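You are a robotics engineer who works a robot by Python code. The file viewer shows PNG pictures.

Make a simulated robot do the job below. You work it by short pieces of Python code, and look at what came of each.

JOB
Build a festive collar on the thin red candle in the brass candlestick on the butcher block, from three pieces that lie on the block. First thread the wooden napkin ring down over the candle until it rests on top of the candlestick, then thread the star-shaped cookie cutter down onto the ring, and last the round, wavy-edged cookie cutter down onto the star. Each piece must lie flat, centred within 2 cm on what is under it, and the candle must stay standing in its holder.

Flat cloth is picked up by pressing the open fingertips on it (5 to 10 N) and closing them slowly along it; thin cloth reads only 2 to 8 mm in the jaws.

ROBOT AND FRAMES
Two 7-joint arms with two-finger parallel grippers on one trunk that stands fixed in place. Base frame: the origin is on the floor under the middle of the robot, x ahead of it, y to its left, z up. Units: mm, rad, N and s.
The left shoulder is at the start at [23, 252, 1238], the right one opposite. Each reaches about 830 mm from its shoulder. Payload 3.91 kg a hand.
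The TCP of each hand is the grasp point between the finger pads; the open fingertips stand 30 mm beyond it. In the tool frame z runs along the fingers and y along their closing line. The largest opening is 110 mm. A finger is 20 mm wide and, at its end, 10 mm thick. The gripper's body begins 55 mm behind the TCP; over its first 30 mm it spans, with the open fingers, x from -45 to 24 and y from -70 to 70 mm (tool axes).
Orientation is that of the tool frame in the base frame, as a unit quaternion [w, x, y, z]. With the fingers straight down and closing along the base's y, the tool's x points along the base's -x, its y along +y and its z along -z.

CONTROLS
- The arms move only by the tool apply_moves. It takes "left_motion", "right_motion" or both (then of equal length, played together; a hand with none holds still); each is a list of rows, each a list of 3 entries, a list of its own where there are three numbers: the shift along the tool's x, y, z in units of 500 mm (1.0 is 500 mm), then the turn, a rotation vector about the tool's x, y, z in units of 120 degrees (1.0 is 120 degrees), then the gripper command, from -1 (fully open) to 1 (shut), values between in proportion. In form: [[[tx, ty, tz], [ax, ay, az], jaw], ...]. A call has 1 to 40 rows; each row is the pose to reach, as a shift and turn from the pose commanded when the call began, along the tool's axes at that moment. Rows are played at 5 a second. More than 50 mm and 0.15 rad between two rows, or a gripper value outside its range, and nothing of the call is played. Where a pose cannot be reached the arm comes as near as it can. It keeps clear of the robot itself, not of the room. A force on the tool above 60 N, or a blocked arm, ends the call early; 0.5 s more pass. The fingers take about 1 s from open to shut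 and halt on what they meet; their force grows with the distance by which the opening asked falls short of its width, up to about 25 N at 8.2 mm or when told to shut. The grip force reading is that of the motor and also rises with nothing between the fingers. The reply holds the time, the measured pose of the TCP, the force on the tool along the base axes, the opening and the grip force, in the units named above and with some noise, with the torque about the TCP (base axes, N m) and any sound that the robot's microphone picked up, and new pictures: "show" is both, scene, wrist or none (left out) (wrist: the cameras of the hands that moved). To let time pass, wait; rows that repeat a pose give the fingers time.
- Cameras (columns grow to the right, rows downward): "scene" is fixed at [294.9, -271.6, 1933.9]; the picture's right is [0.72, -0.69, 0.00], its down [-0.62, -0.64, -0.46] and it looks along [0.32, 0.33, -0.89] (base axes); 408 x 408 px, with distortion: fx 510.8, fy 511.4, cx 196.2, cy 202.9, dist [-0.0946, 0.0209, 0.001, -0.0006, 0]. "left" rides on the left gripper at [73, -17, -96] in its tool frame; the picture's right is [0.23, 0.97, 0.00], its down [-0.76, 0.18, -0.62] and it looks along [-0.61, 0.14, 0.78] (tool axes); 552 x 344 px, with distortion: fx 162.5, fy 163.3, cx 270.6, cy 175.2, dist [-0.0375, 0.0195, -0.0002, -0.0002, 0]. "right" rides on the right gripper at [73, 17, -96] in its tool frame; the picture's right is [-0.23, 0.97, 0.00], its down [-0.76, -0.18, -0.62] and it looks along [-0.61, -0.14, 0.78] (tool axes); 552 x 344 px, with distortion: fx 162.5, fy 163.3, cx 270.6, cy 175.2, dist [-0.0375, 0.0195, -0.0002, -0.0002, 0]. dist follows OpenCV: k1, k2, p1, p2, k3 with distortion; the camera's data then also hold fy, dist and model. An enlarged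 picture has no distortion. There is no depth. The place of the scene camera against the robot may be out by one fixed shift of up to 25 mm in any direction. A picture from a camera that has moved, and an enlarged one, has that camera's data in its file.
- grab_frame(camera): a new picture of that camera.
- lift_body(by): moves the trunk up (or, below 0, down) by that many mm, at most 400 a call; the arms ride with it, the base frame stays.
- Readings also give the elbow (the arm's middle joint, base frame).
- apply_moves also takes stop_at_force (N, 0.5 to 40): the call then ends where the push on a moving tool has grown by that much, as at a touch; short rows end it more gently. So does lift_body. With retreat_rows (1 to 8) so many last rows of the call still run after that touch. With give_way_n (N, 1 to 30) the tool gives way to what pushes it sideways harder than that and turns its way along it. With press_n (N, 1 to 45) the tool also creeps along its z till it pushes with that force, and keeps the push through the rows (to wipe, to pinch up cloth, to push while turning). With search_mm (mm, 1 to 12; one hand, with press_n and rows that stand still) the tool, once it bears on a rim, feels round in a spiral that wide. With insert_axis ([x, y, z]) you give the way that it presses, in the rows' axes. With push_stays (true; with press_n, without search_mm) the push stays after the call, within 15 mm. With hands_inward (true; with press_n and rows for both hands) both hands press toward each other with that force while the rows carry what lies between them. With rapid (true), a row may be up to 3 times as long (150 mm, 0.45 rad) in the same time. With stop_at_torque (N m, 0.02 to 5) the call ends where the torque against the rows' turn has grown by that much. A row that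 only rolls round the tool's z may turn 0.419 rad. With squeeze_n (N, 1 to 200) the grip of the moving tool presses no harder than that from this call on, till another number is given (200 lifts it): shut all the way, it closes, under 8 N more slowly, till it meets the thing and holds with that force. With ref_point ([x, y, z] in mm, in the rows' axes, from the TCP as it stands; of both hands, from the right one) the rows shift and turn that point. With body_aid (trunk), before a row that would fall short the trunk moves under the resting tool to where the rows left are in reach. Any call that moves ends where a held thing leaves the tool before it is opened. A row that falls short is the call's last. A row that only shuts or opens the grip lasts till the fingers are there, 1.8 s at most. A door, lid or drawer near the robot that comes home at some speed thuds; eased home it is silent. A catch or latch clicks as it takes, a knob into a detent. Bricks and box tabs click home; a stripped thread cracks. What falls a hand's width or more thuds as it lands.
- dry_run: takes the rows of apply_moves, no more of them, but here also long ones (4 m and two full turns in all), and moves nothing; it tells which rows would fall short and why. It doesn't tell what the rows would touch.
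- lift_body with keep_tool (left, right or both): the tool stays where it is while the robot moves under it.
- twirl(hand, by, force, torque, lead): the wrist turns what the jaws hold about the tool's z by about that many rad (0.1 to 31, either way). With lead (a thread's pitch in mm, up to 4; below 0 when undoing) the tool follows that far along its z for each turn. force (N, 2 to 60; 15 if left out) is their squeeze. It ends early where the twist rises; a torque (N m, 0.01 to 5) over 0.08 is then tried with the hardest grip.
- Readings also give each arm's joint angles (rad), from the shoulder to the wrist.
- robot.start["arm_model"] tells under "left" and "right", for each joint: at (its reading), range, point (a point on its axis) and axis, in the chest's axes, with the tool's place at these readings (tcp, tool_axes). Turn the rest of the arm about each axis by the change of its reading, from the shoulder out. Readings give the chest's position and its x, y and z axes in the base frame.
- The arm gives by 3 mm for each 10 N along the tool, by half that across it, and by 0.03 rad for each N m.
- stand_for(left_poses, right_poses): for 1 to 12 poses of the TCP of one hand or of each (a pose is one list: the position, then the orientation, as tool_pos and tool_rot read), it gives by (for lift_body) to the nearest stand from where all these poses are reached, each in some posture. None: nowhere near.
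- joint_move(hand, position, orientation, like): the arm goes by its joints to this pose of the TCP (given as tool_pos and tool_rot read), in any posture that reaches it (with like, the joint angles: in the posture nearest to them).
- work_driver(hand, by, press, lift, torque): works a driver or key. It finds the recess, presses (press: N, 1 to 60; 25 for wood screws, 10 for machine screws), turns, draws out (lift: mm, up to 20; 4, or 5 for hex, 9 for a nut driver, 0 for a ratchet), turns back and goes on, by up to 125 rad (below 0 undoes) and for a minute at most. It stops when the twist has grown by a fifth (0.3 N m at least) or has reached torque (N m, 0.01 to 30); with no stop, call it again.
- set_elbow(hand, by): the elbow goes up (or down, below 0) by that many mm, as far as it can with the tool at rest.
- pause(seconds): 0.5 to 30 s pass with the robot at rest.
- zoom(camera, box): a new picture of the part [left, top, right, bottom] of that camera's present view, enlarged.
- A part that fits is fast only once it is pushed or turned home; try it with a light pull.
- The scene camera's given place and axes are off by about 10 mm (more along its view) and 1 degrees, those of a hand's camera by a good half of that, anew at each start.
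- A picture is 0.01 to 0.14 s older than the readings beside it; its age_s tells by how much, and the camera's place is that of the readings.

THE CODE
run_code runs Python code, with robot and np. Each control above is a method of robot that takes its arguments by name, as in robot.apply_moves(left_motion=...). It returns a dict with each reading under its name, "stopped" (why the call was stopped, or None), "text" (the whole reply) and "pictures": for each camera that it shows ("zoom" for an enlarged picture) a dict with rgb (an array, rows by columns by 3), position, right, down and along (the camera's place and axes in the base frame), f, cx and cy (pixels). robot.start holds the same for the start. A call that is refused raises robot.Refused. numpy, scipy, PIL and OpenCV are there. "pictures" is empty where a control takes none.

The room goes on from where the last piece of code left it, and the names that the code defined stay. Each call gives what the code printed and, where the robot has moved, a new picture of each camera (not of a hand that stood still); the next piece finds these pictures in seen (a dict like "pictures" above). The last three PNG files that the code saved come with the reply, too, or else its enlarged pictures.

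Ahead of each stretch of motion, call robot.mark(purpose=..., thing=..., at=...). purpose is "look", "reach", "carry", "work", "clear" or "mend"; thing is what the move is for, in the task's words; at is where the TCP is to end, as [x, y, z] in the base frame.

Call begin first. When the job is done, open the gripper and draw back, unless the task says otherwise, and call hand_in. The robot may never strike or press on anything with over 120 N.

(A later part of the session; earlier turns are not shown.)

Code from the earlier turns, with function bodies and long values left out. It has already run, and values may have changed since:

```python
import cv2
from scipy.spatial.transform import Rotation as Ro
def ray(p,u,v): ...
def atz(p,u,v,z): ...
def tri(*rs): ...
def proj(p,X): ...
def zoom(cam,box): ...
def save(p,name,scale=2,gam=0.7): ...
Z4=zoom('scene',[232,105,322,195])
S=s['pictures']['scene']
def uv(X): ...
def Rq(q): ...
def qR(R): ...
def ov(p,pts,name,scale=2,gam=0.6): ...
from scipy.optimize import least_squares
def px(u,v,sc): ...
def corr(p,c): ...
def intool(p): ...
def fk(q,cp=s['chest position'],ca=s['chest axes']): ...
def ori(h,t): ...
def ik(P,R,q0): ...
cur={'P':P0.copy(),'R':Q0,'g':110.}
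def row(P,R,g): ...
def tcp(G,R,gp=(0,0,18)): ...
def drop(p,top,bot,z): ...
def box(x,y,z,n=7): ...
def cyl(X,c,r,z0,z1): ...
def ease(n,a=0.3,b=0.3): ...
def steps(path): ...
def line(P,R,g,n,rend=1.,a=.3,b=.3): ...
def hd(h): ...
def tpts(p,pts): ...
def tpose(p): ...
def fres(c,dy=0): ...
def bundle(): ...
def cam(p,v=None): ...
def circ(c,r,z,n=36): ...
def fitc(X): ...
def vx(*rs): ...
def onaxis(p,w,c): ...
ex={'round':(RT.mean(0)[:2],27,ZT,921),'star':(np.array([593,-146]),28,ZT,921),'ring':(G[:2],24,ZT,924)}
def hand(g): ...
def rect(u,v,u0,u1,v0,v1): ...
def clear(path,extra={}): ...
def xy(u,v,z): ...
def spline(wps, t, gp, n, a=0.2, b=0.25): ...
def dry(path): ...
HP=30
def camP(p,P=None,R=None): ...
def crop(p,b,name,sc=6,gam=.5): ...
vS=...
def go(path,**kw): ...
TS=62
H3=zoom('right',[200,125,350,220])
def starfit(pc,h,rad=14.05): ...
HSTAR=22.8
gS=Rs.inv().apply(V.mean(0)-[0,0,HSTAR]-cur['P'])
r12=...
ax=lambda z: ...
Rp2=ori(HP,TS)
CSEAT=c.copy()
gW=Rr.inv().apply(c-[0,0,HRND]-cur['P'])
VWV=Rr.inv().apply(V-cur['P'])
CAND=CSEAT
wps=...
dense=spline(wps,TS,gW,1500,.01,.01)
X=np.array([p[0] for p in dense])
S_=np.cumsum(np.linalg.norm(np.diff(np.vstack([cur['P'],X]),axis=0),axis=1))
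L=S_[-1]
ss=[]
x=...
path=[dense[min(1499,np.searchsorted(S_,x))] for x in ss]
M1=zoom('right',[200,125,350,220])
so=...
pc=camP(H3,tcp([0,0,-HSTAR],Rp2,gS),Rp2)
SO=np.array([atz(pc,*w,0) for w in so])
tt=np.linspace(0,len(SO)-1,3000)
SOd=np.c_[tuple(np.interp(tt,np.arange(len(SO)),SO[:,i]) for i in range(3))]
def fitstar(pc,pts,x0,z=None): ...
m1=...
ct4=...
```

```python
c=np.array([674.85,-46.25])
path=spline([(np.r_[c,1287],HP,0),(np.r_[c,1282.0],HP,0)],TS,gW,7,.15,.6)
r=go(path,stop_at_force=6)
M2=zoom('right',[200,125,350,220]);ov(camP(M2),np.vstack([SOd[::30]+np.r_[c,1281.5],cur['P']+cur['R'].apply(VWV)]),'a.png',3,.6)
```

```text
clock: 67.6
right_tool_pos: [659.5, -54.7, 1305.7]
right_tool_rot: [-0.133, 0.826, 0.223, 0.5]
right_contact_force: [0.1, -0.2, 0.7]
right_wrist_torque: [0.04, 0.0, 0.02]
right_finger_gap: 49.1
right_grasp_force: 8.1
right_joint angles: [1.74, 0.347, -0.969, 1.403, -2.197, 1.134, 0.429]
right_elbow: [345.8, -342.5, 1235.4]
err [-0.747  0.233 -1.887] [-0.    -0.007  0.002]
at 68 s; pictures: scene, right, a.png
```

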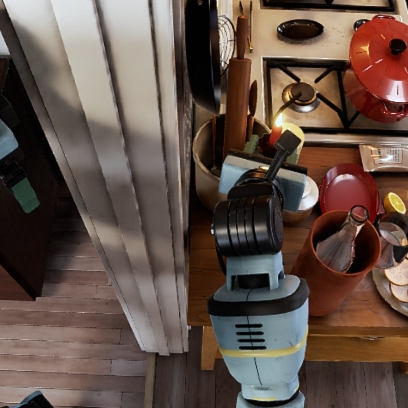

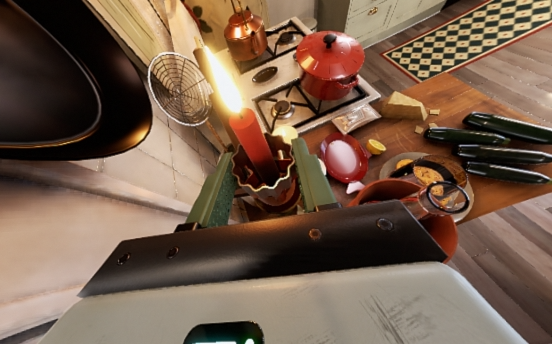

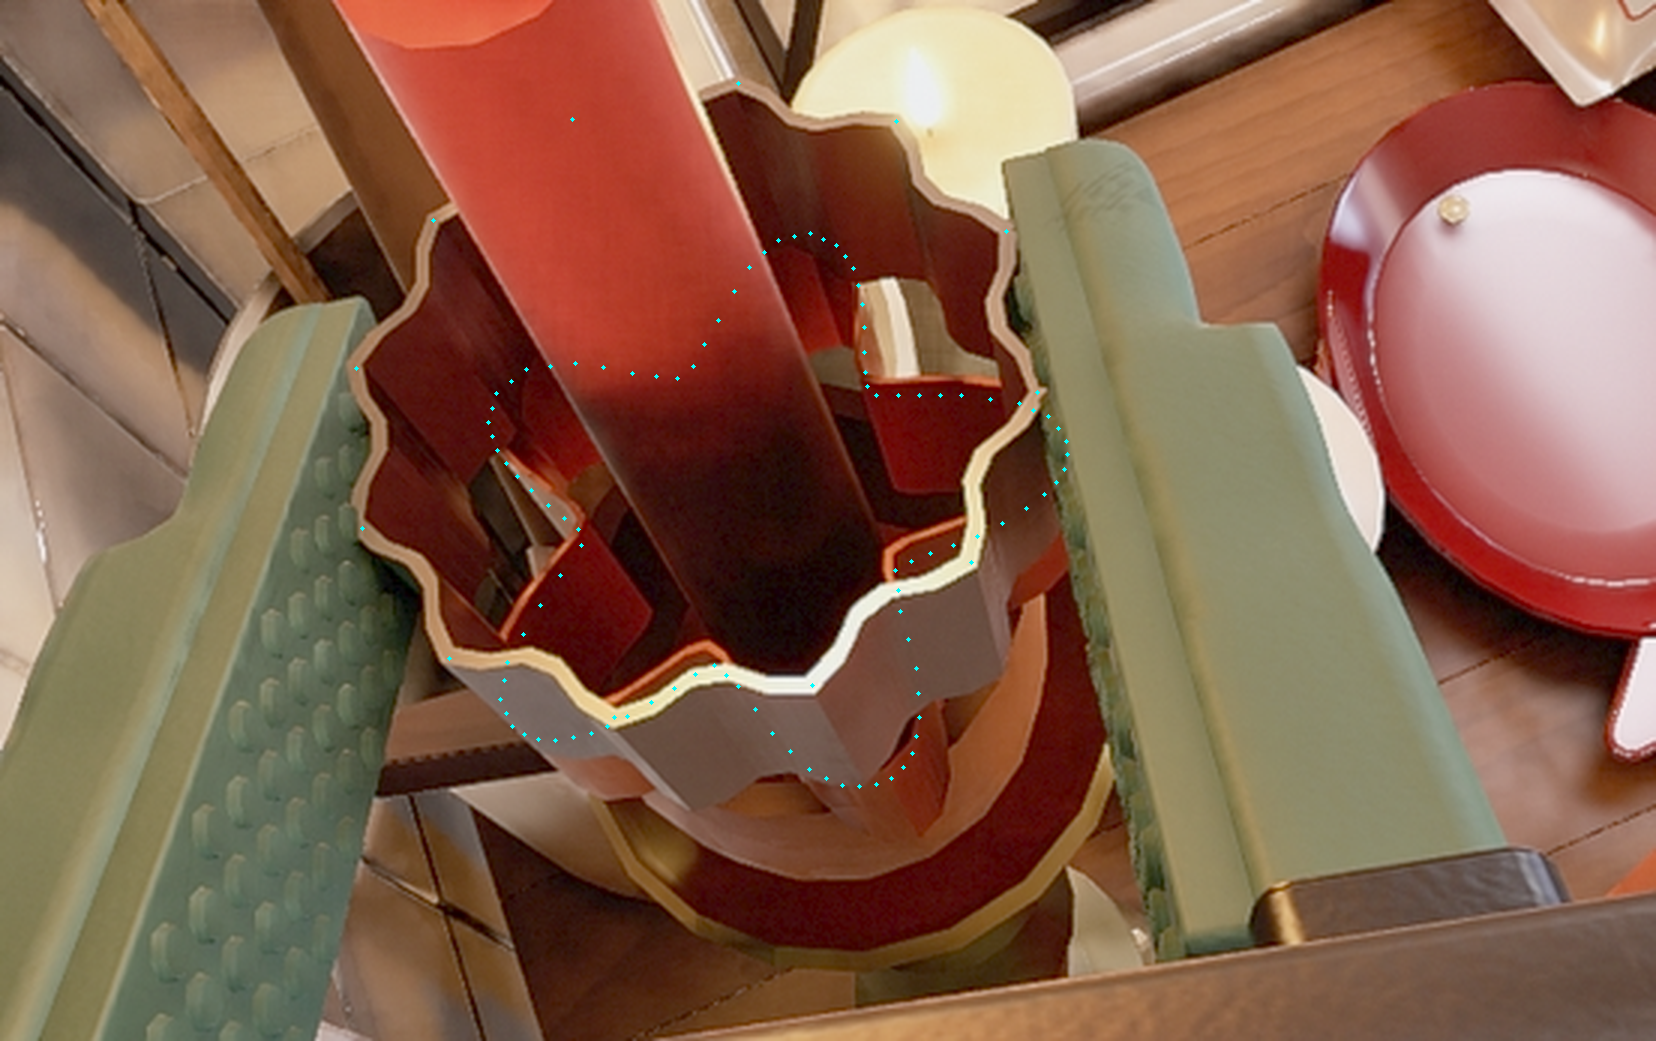

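```python
m2=np.array([px(*p,3) for p in [(858,295),(858,345),(862,376),(900,379),(950,378),(995,383),(510,457),(545,487),(579,514),(548,560),(510,630),(625,695),(665,667),(708,645),(722,657),(888,555),(889,575),(920,538),(955,523)]])
print(c,fitstar(camP(M2),m2,np.r_[c,1281.6]+1.4*hd(30)),fitstar(camP(M2),m2,np.r_[c,1281.6]+1.4*hd(30),1282))
M3=zoom('right',[225,140,310,205]);save(M3,'a.png',3,.5)
print(r['text'])
```

```text
[674.85 -46.25] (array([ 676.209,  -45.081, 1281.599,   -0.005]), np.float64(0.40443912574795815)) (array([ 676.079,  -45.228, 1281.6  ,   -0.005]), np.float64(0.40783278427675035))
clock: 67.6
left_tool_pos: [341.4, 131.4, 1410.0]
left_tool_rot: [0.0, -0.001, 1.0, 0.0]
left_contact_force: [0.4, 0.5, 0.1]
left_wrist_torque: [0.0, -0.02, -0.05]
left_finger_gap: 110.1
left_grasp_force: 0.0
left_joint angles: [2.55, 0.492, -1.429, 1.56, -0.846, 2.014, -1.854]
left_elbow: [244.5, 383.5, 1451.0]
right_tool_pos: [659.5, -54.7, 1305.7]
right_tool_rot: [-0.133, 0.826, 0.223, 0.5]
right_contact_force: [0.1, -0.2, 0.7]
right_wrist_torque: [0.04, 0.0, 0.02]
right_finger_gap: 49.1
right_grasp_force: 8.1
right_joint angles: [1.74, 0.347, -0.969, 1.403, -2.197, 1.134, 0.429]
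right_elbow: [345.8, -342.5, 1235.4]
right joints allow a turn about the tool's z of: [3.142, -3.665]
trunk travel left (down, up): [-490.0, 24.0]
chest position: [5.2, -0.8, 1242.0]
chest axes: [[0.9743, 0.0, -0.225], [0.0, 1.0, 0.0], [0.225, 0.0, 0.9743]]
at 68 s; pictures: a.png
```

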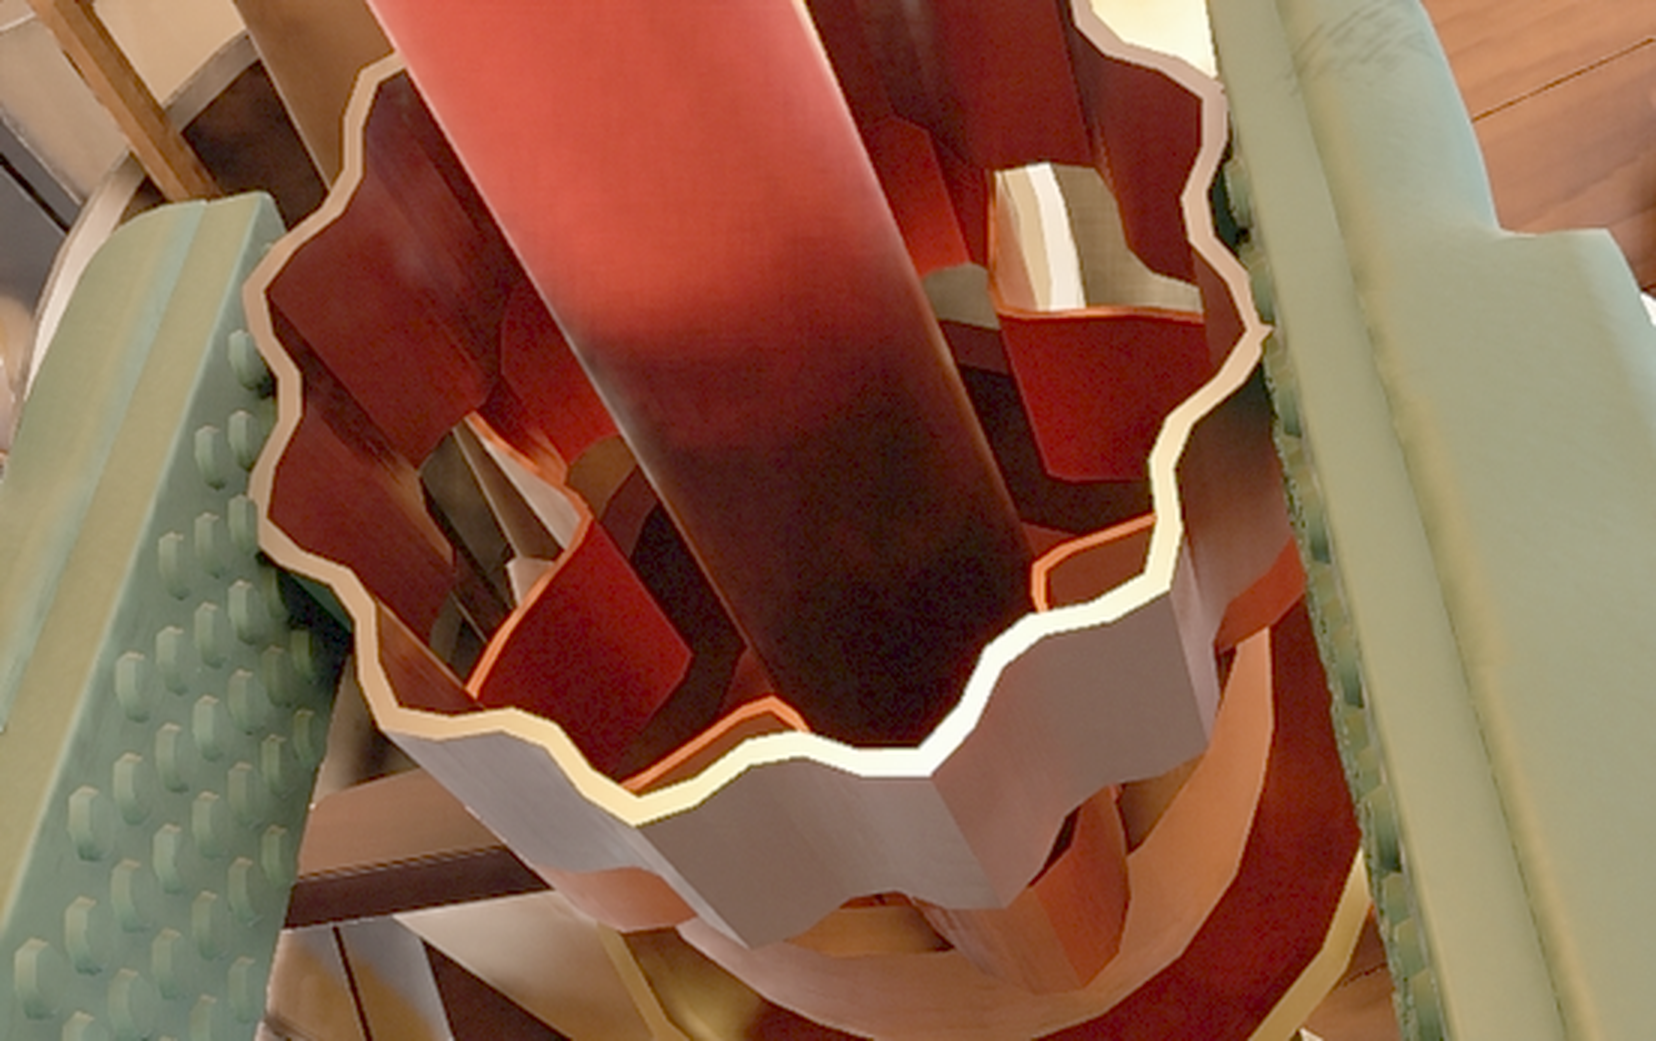

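```python
P1=cur['P'].copy();d=np.array([1.15,0.95,0])
r=go([(P1+d*.6+[0,0,.4],Rp2,0),(P1+d+[0,0,.3],Rp2,0),(P1+d+[0,0,-.3],Rp2,0),(P1+d+[0,0,-.9],Rp2,0),(P1+d+[0,0,-1.3],Rp2,0)],stop_at_force=6)
c=c+d[:2]
M2=zoom('right',[200,125,350,220]);ov(camP(M2),np.vstack([SOd[::30]+cur['P']+cur['R'].apply(gW),cur['P']+cur['R'].apply(VWV)]),'a.png',3,.6)
```

```text
clock: 68.7
right_tool_pos: [661.2, -53.8, 1306.4]
right_tool_rot: [-0.133, 0.826, 0.223, 0.5]
right_contact_force: [0.6, -0.1, 2.0]
right_wrist_torque: [-0.01, 0.02, 0.01]
right_finger_gap: 49.1
right_grasp_force: 8.4
right_joint angles: [1.742, 0.344, -0.97, 1.396, -2.199, 1.133, 0.429]
right_elbow: [346.6, -337.6, 1237.2]
err [-0.197  0.183  0.113] [-0.    -0.007  0.002]
at 69 s; pictures: scene, a.png
```

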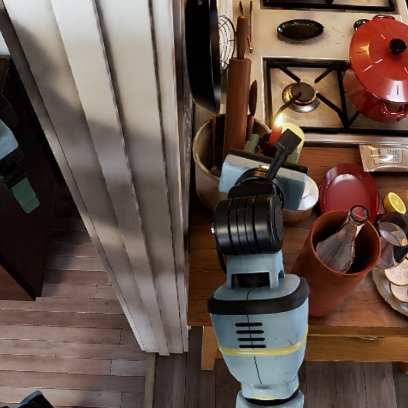

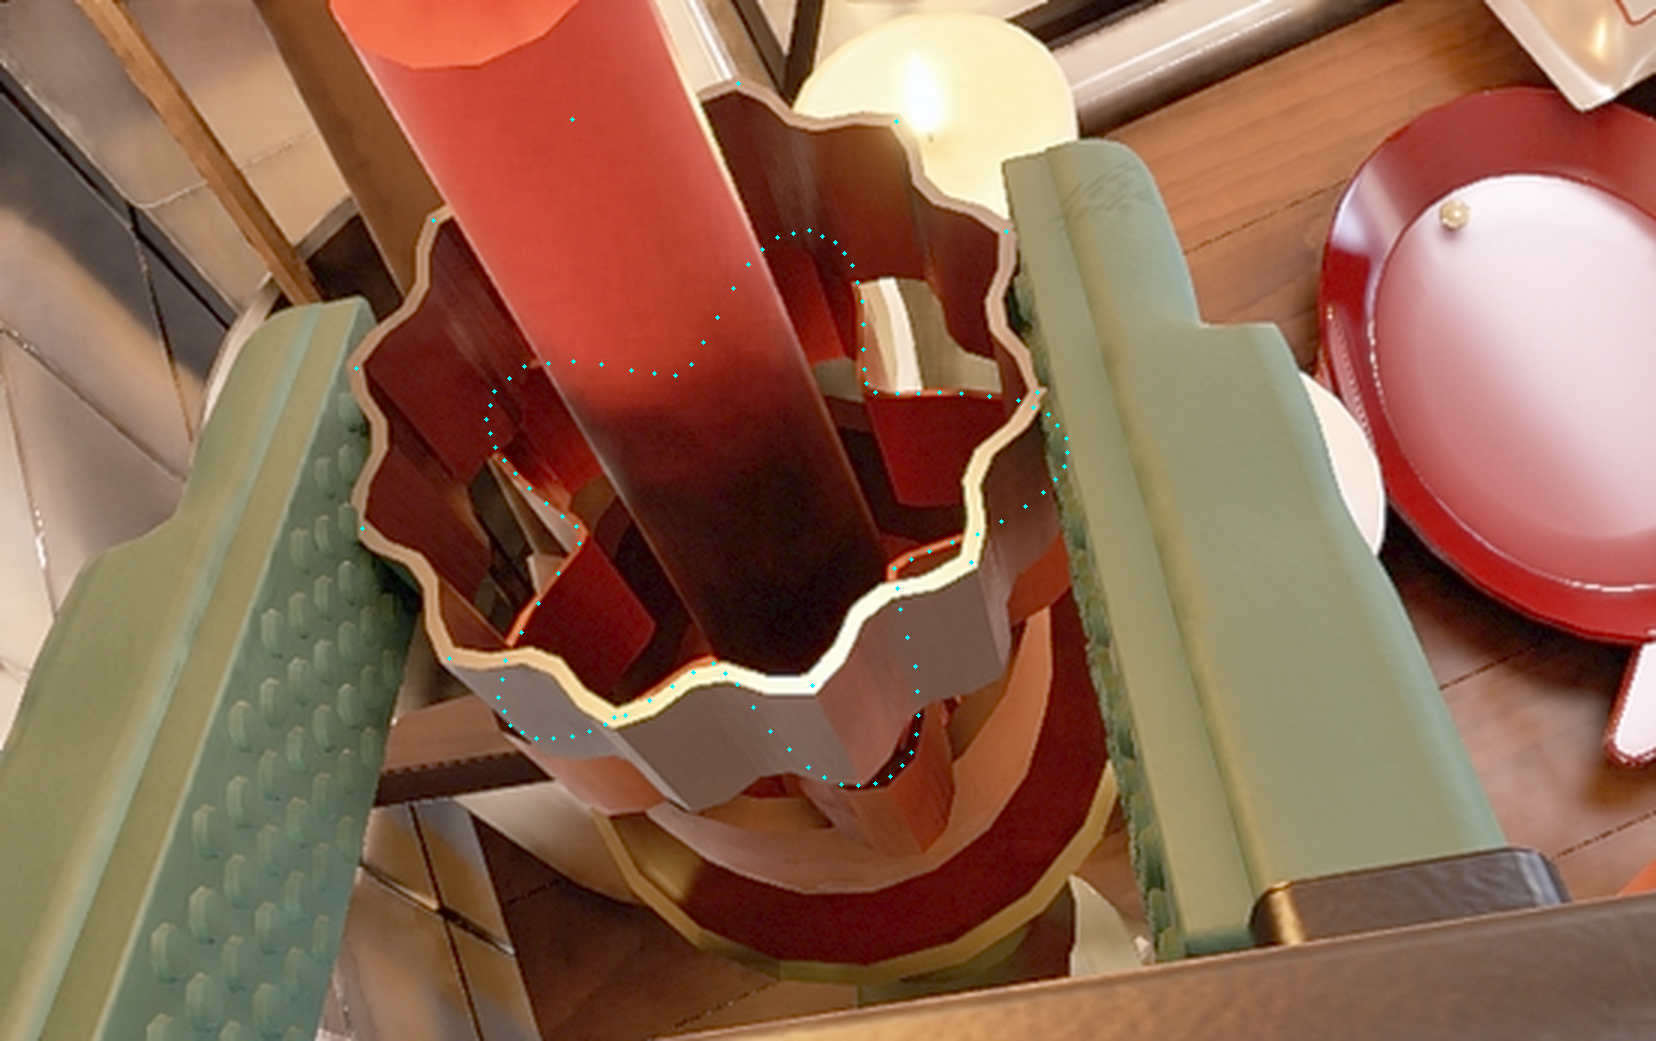

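```python
P1=cur['P'].copy();Pe=P1+[0,0,3]-150*hd(HP)
robot.mark(purpose='clear',thing='round, wavy-edged cookie cutter',at=list(map(float,Pe)))
path=[(P1+[0,0,0.6],Rp2,57),(P1+[0,0,1.1],Rp2,66),(P1+[0,0,1.4],Rp2,72),(P1+[0,0,1.6],Rp2,72)]
t=dry(path+[(Pe,Rp2,72)]);print(t);assert t.startswith('every')
r=go(path)
if r['right_finger_gap']>66 and not r['stopped']:
    r=go(line(Pe,Rp2,90,11,1,.45,.3))
N1=zoom('right',[205,30,305,125]);save(N1,'a.png',3,.6)
Z14=zoom('scene',[232,105,322,195]);save(Z14,'b.png',2,.7)
Sn=robot.grab_frame(camera='scene')['pictures']['scene'];save(np.hstack([S['rgb'][:,170:],Sn['rgb'][:,170:]]),'c.png',3,.7)
```

```text
every row is in reach
clock: 70.3
right_tool_pos: [661.7, -53.3, 1307.5]
right_tool_rot: [-0.133, 0.826, 0.223, 0.5]
right_contact_force: [-0.1, 0.6, -0.2]
right_wrist_torque: [0.0, 0.06, 0.0]
right_finger_gap: 71.9
right_grasp_force: 0.0
right_joint angles: [1.745, 0.342, -0.969, 1.393, -2.197, 1.134, 0.426]
right_elbow: [347.2, -341.5, 1237.7]
err [ 0.303  0.683 -0.387] [-0.    -0.007  0.002]
clock: 72.8
right_tool_pos: [531.6, -127.5, 1308.5]
right_tool_rot: [-0.131, 0.827, 0.22, 0.5]
right_contact_force: [-0.4, 1.2, -0.7]
right_wrist_torque: [-0.04, 0.0, -0.01]
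right_finger_gap: 87.9
right_grasp_force: 0.0
right_joint angles: [1.649, 0.684, -0.853, 1.997, -2.121, 1.333, 0.649]
right_elbow: [297.7, -447.9, 1216.2]
err [ 0.107  1.483 -0.787] [-0.001 -0.006 -0.006]
at 73 s; pictures: scene, right, a.png, b.png, c.png
```

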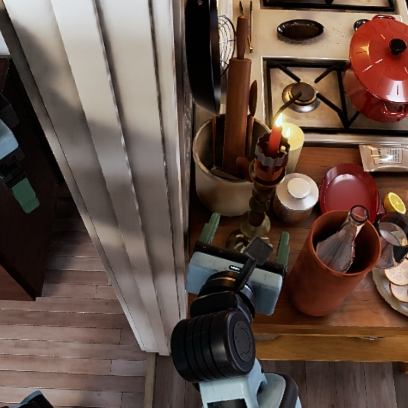

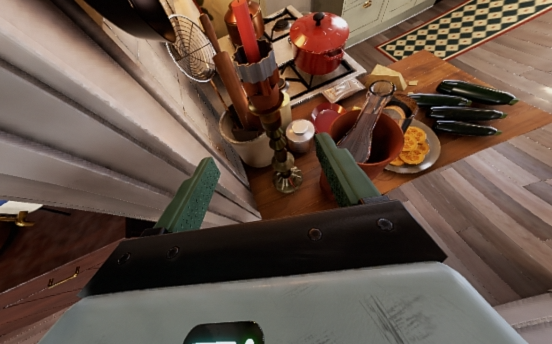

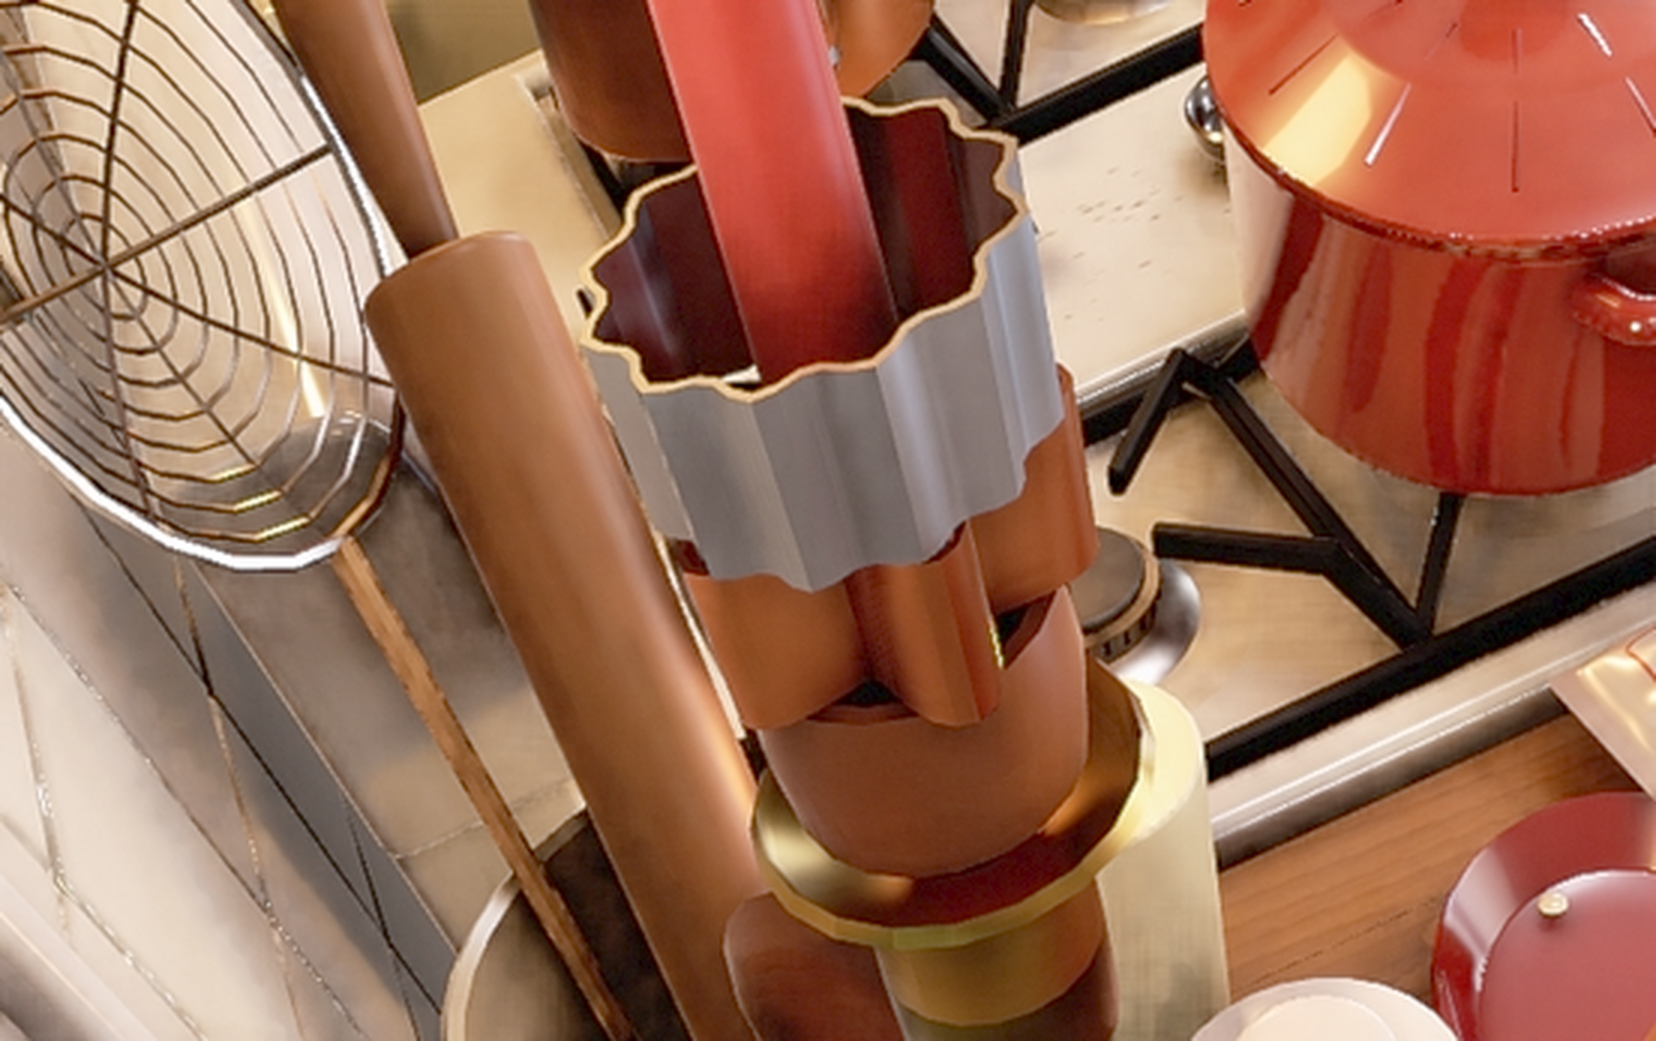

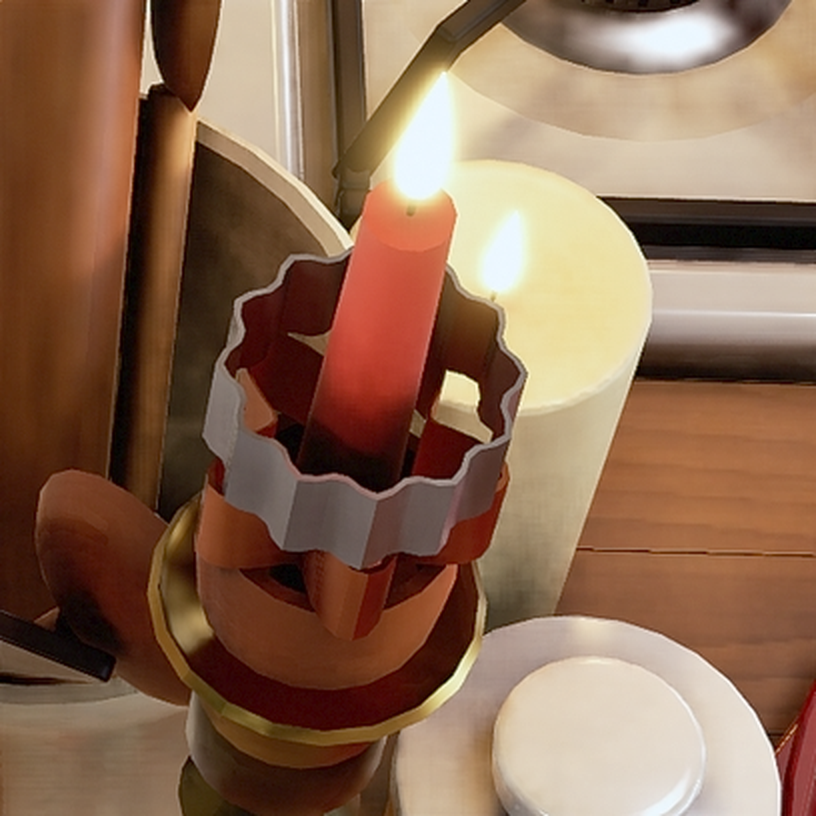

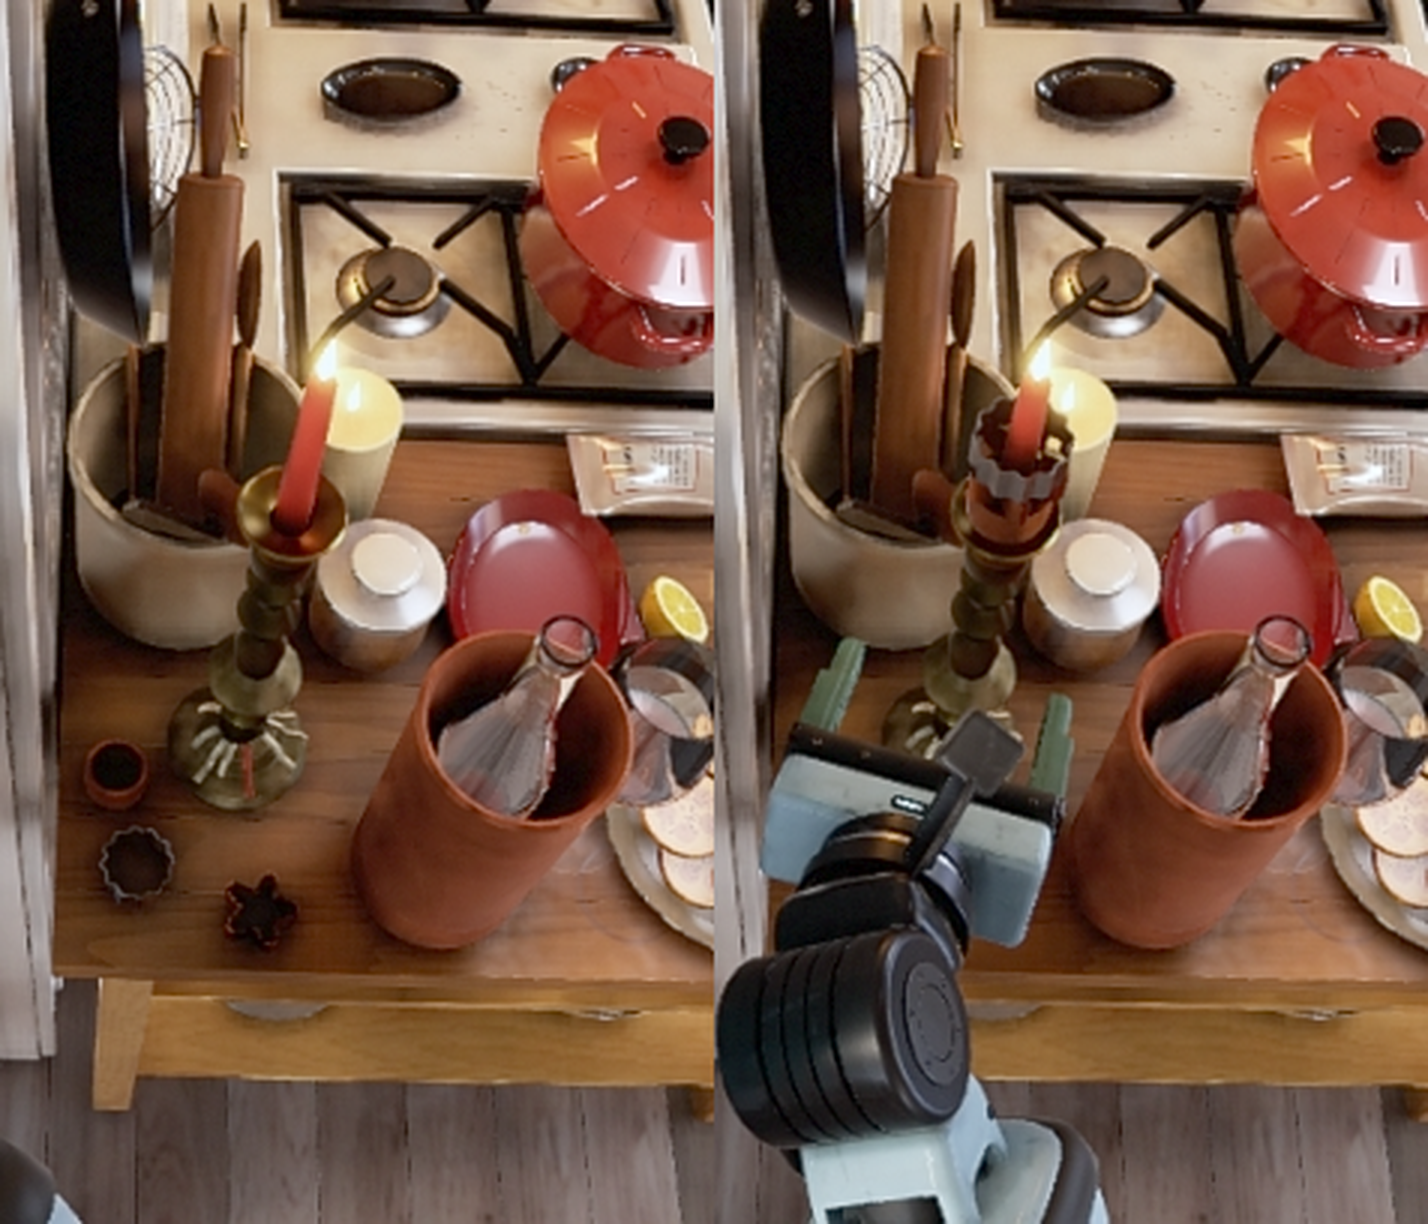

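```python
robot.pause(seconds=1.0)
Z15=zoom('scene',[232,105,322,195])
g=lambda p,b: cv2.cvtColor(p['rgb'][b[1]:b[3],b[0]:b[2]],cv2.COLOR_RGB2GRAY).astype('float32')
print('stack drift px',cv2.phaseCorrelate(g(Z14,(90,120,270,330)),g(Z15,(90,120,270,330)))[0],'candle tip vs start px',cv2.phaseCorrelate(g(Z4,(170,80,240,124)),g(Z15,(170,80,240,124)))[0])
w=[px(*p,2) for p in [(292,258),(237,301),(220,366),(241,429),(301,478),(379,497),(455,483),(508,437),(523,373),(499,308)]]
sc=cam(Z15,'S')
print('cup',fitc([atz(sc,*p,1233) for p in vS]));print('ring',fitc([atz(sc,*p,1259) for p in r12]))
print('star',fitc([atz(sc,*px(*p,2),1281.6) for p in [(256,335),(208,480),(364,571),(508,470),(436,331)]]))
print('round',fitc([atz(sc,*p,1303.9) for p in w]))
ov(cam(N1),np.vstack([circ(CSEAT,25.9,1303.9),circ(CSEAT,27.3,1281.6),circ(CSEAT,22.3,1259),circ(CSEAT,29.25,1233)]),'a.png',2,.7)
```

```text
stack drift px (0.0011988627261274587, 0.003969629793814988) candle tip vs start px (0.00910591924575499, 0.5034820088314618)
cup (array([675.642, -45.415]), np.float64(29.24), np.float64(0.21))
ring (array([676.637, -44.384]), np.float64(19.32), np.float64(0.25))
star (array([676.832, -44.201]), np.float64(27.07), np.float64(0.28))
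round (array([676.318, -44.465]), np.float64(25.76), np.float64(0.13))
at 74 s; pictures: scene, a.png
```

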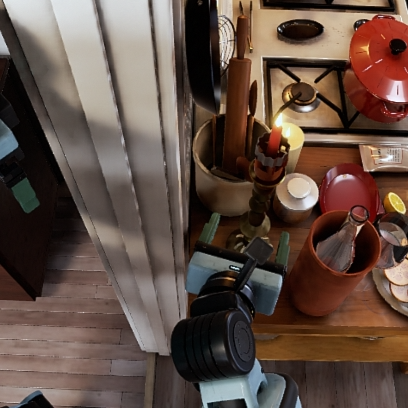

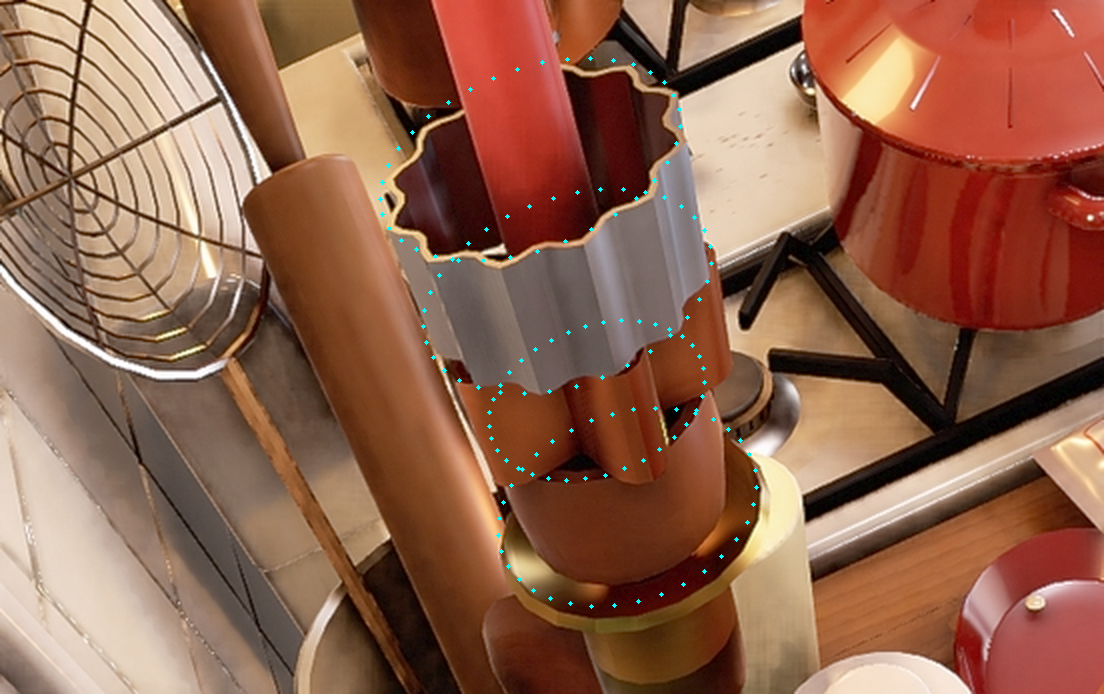

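Request:
hand_in()

```text
Handed in.
```

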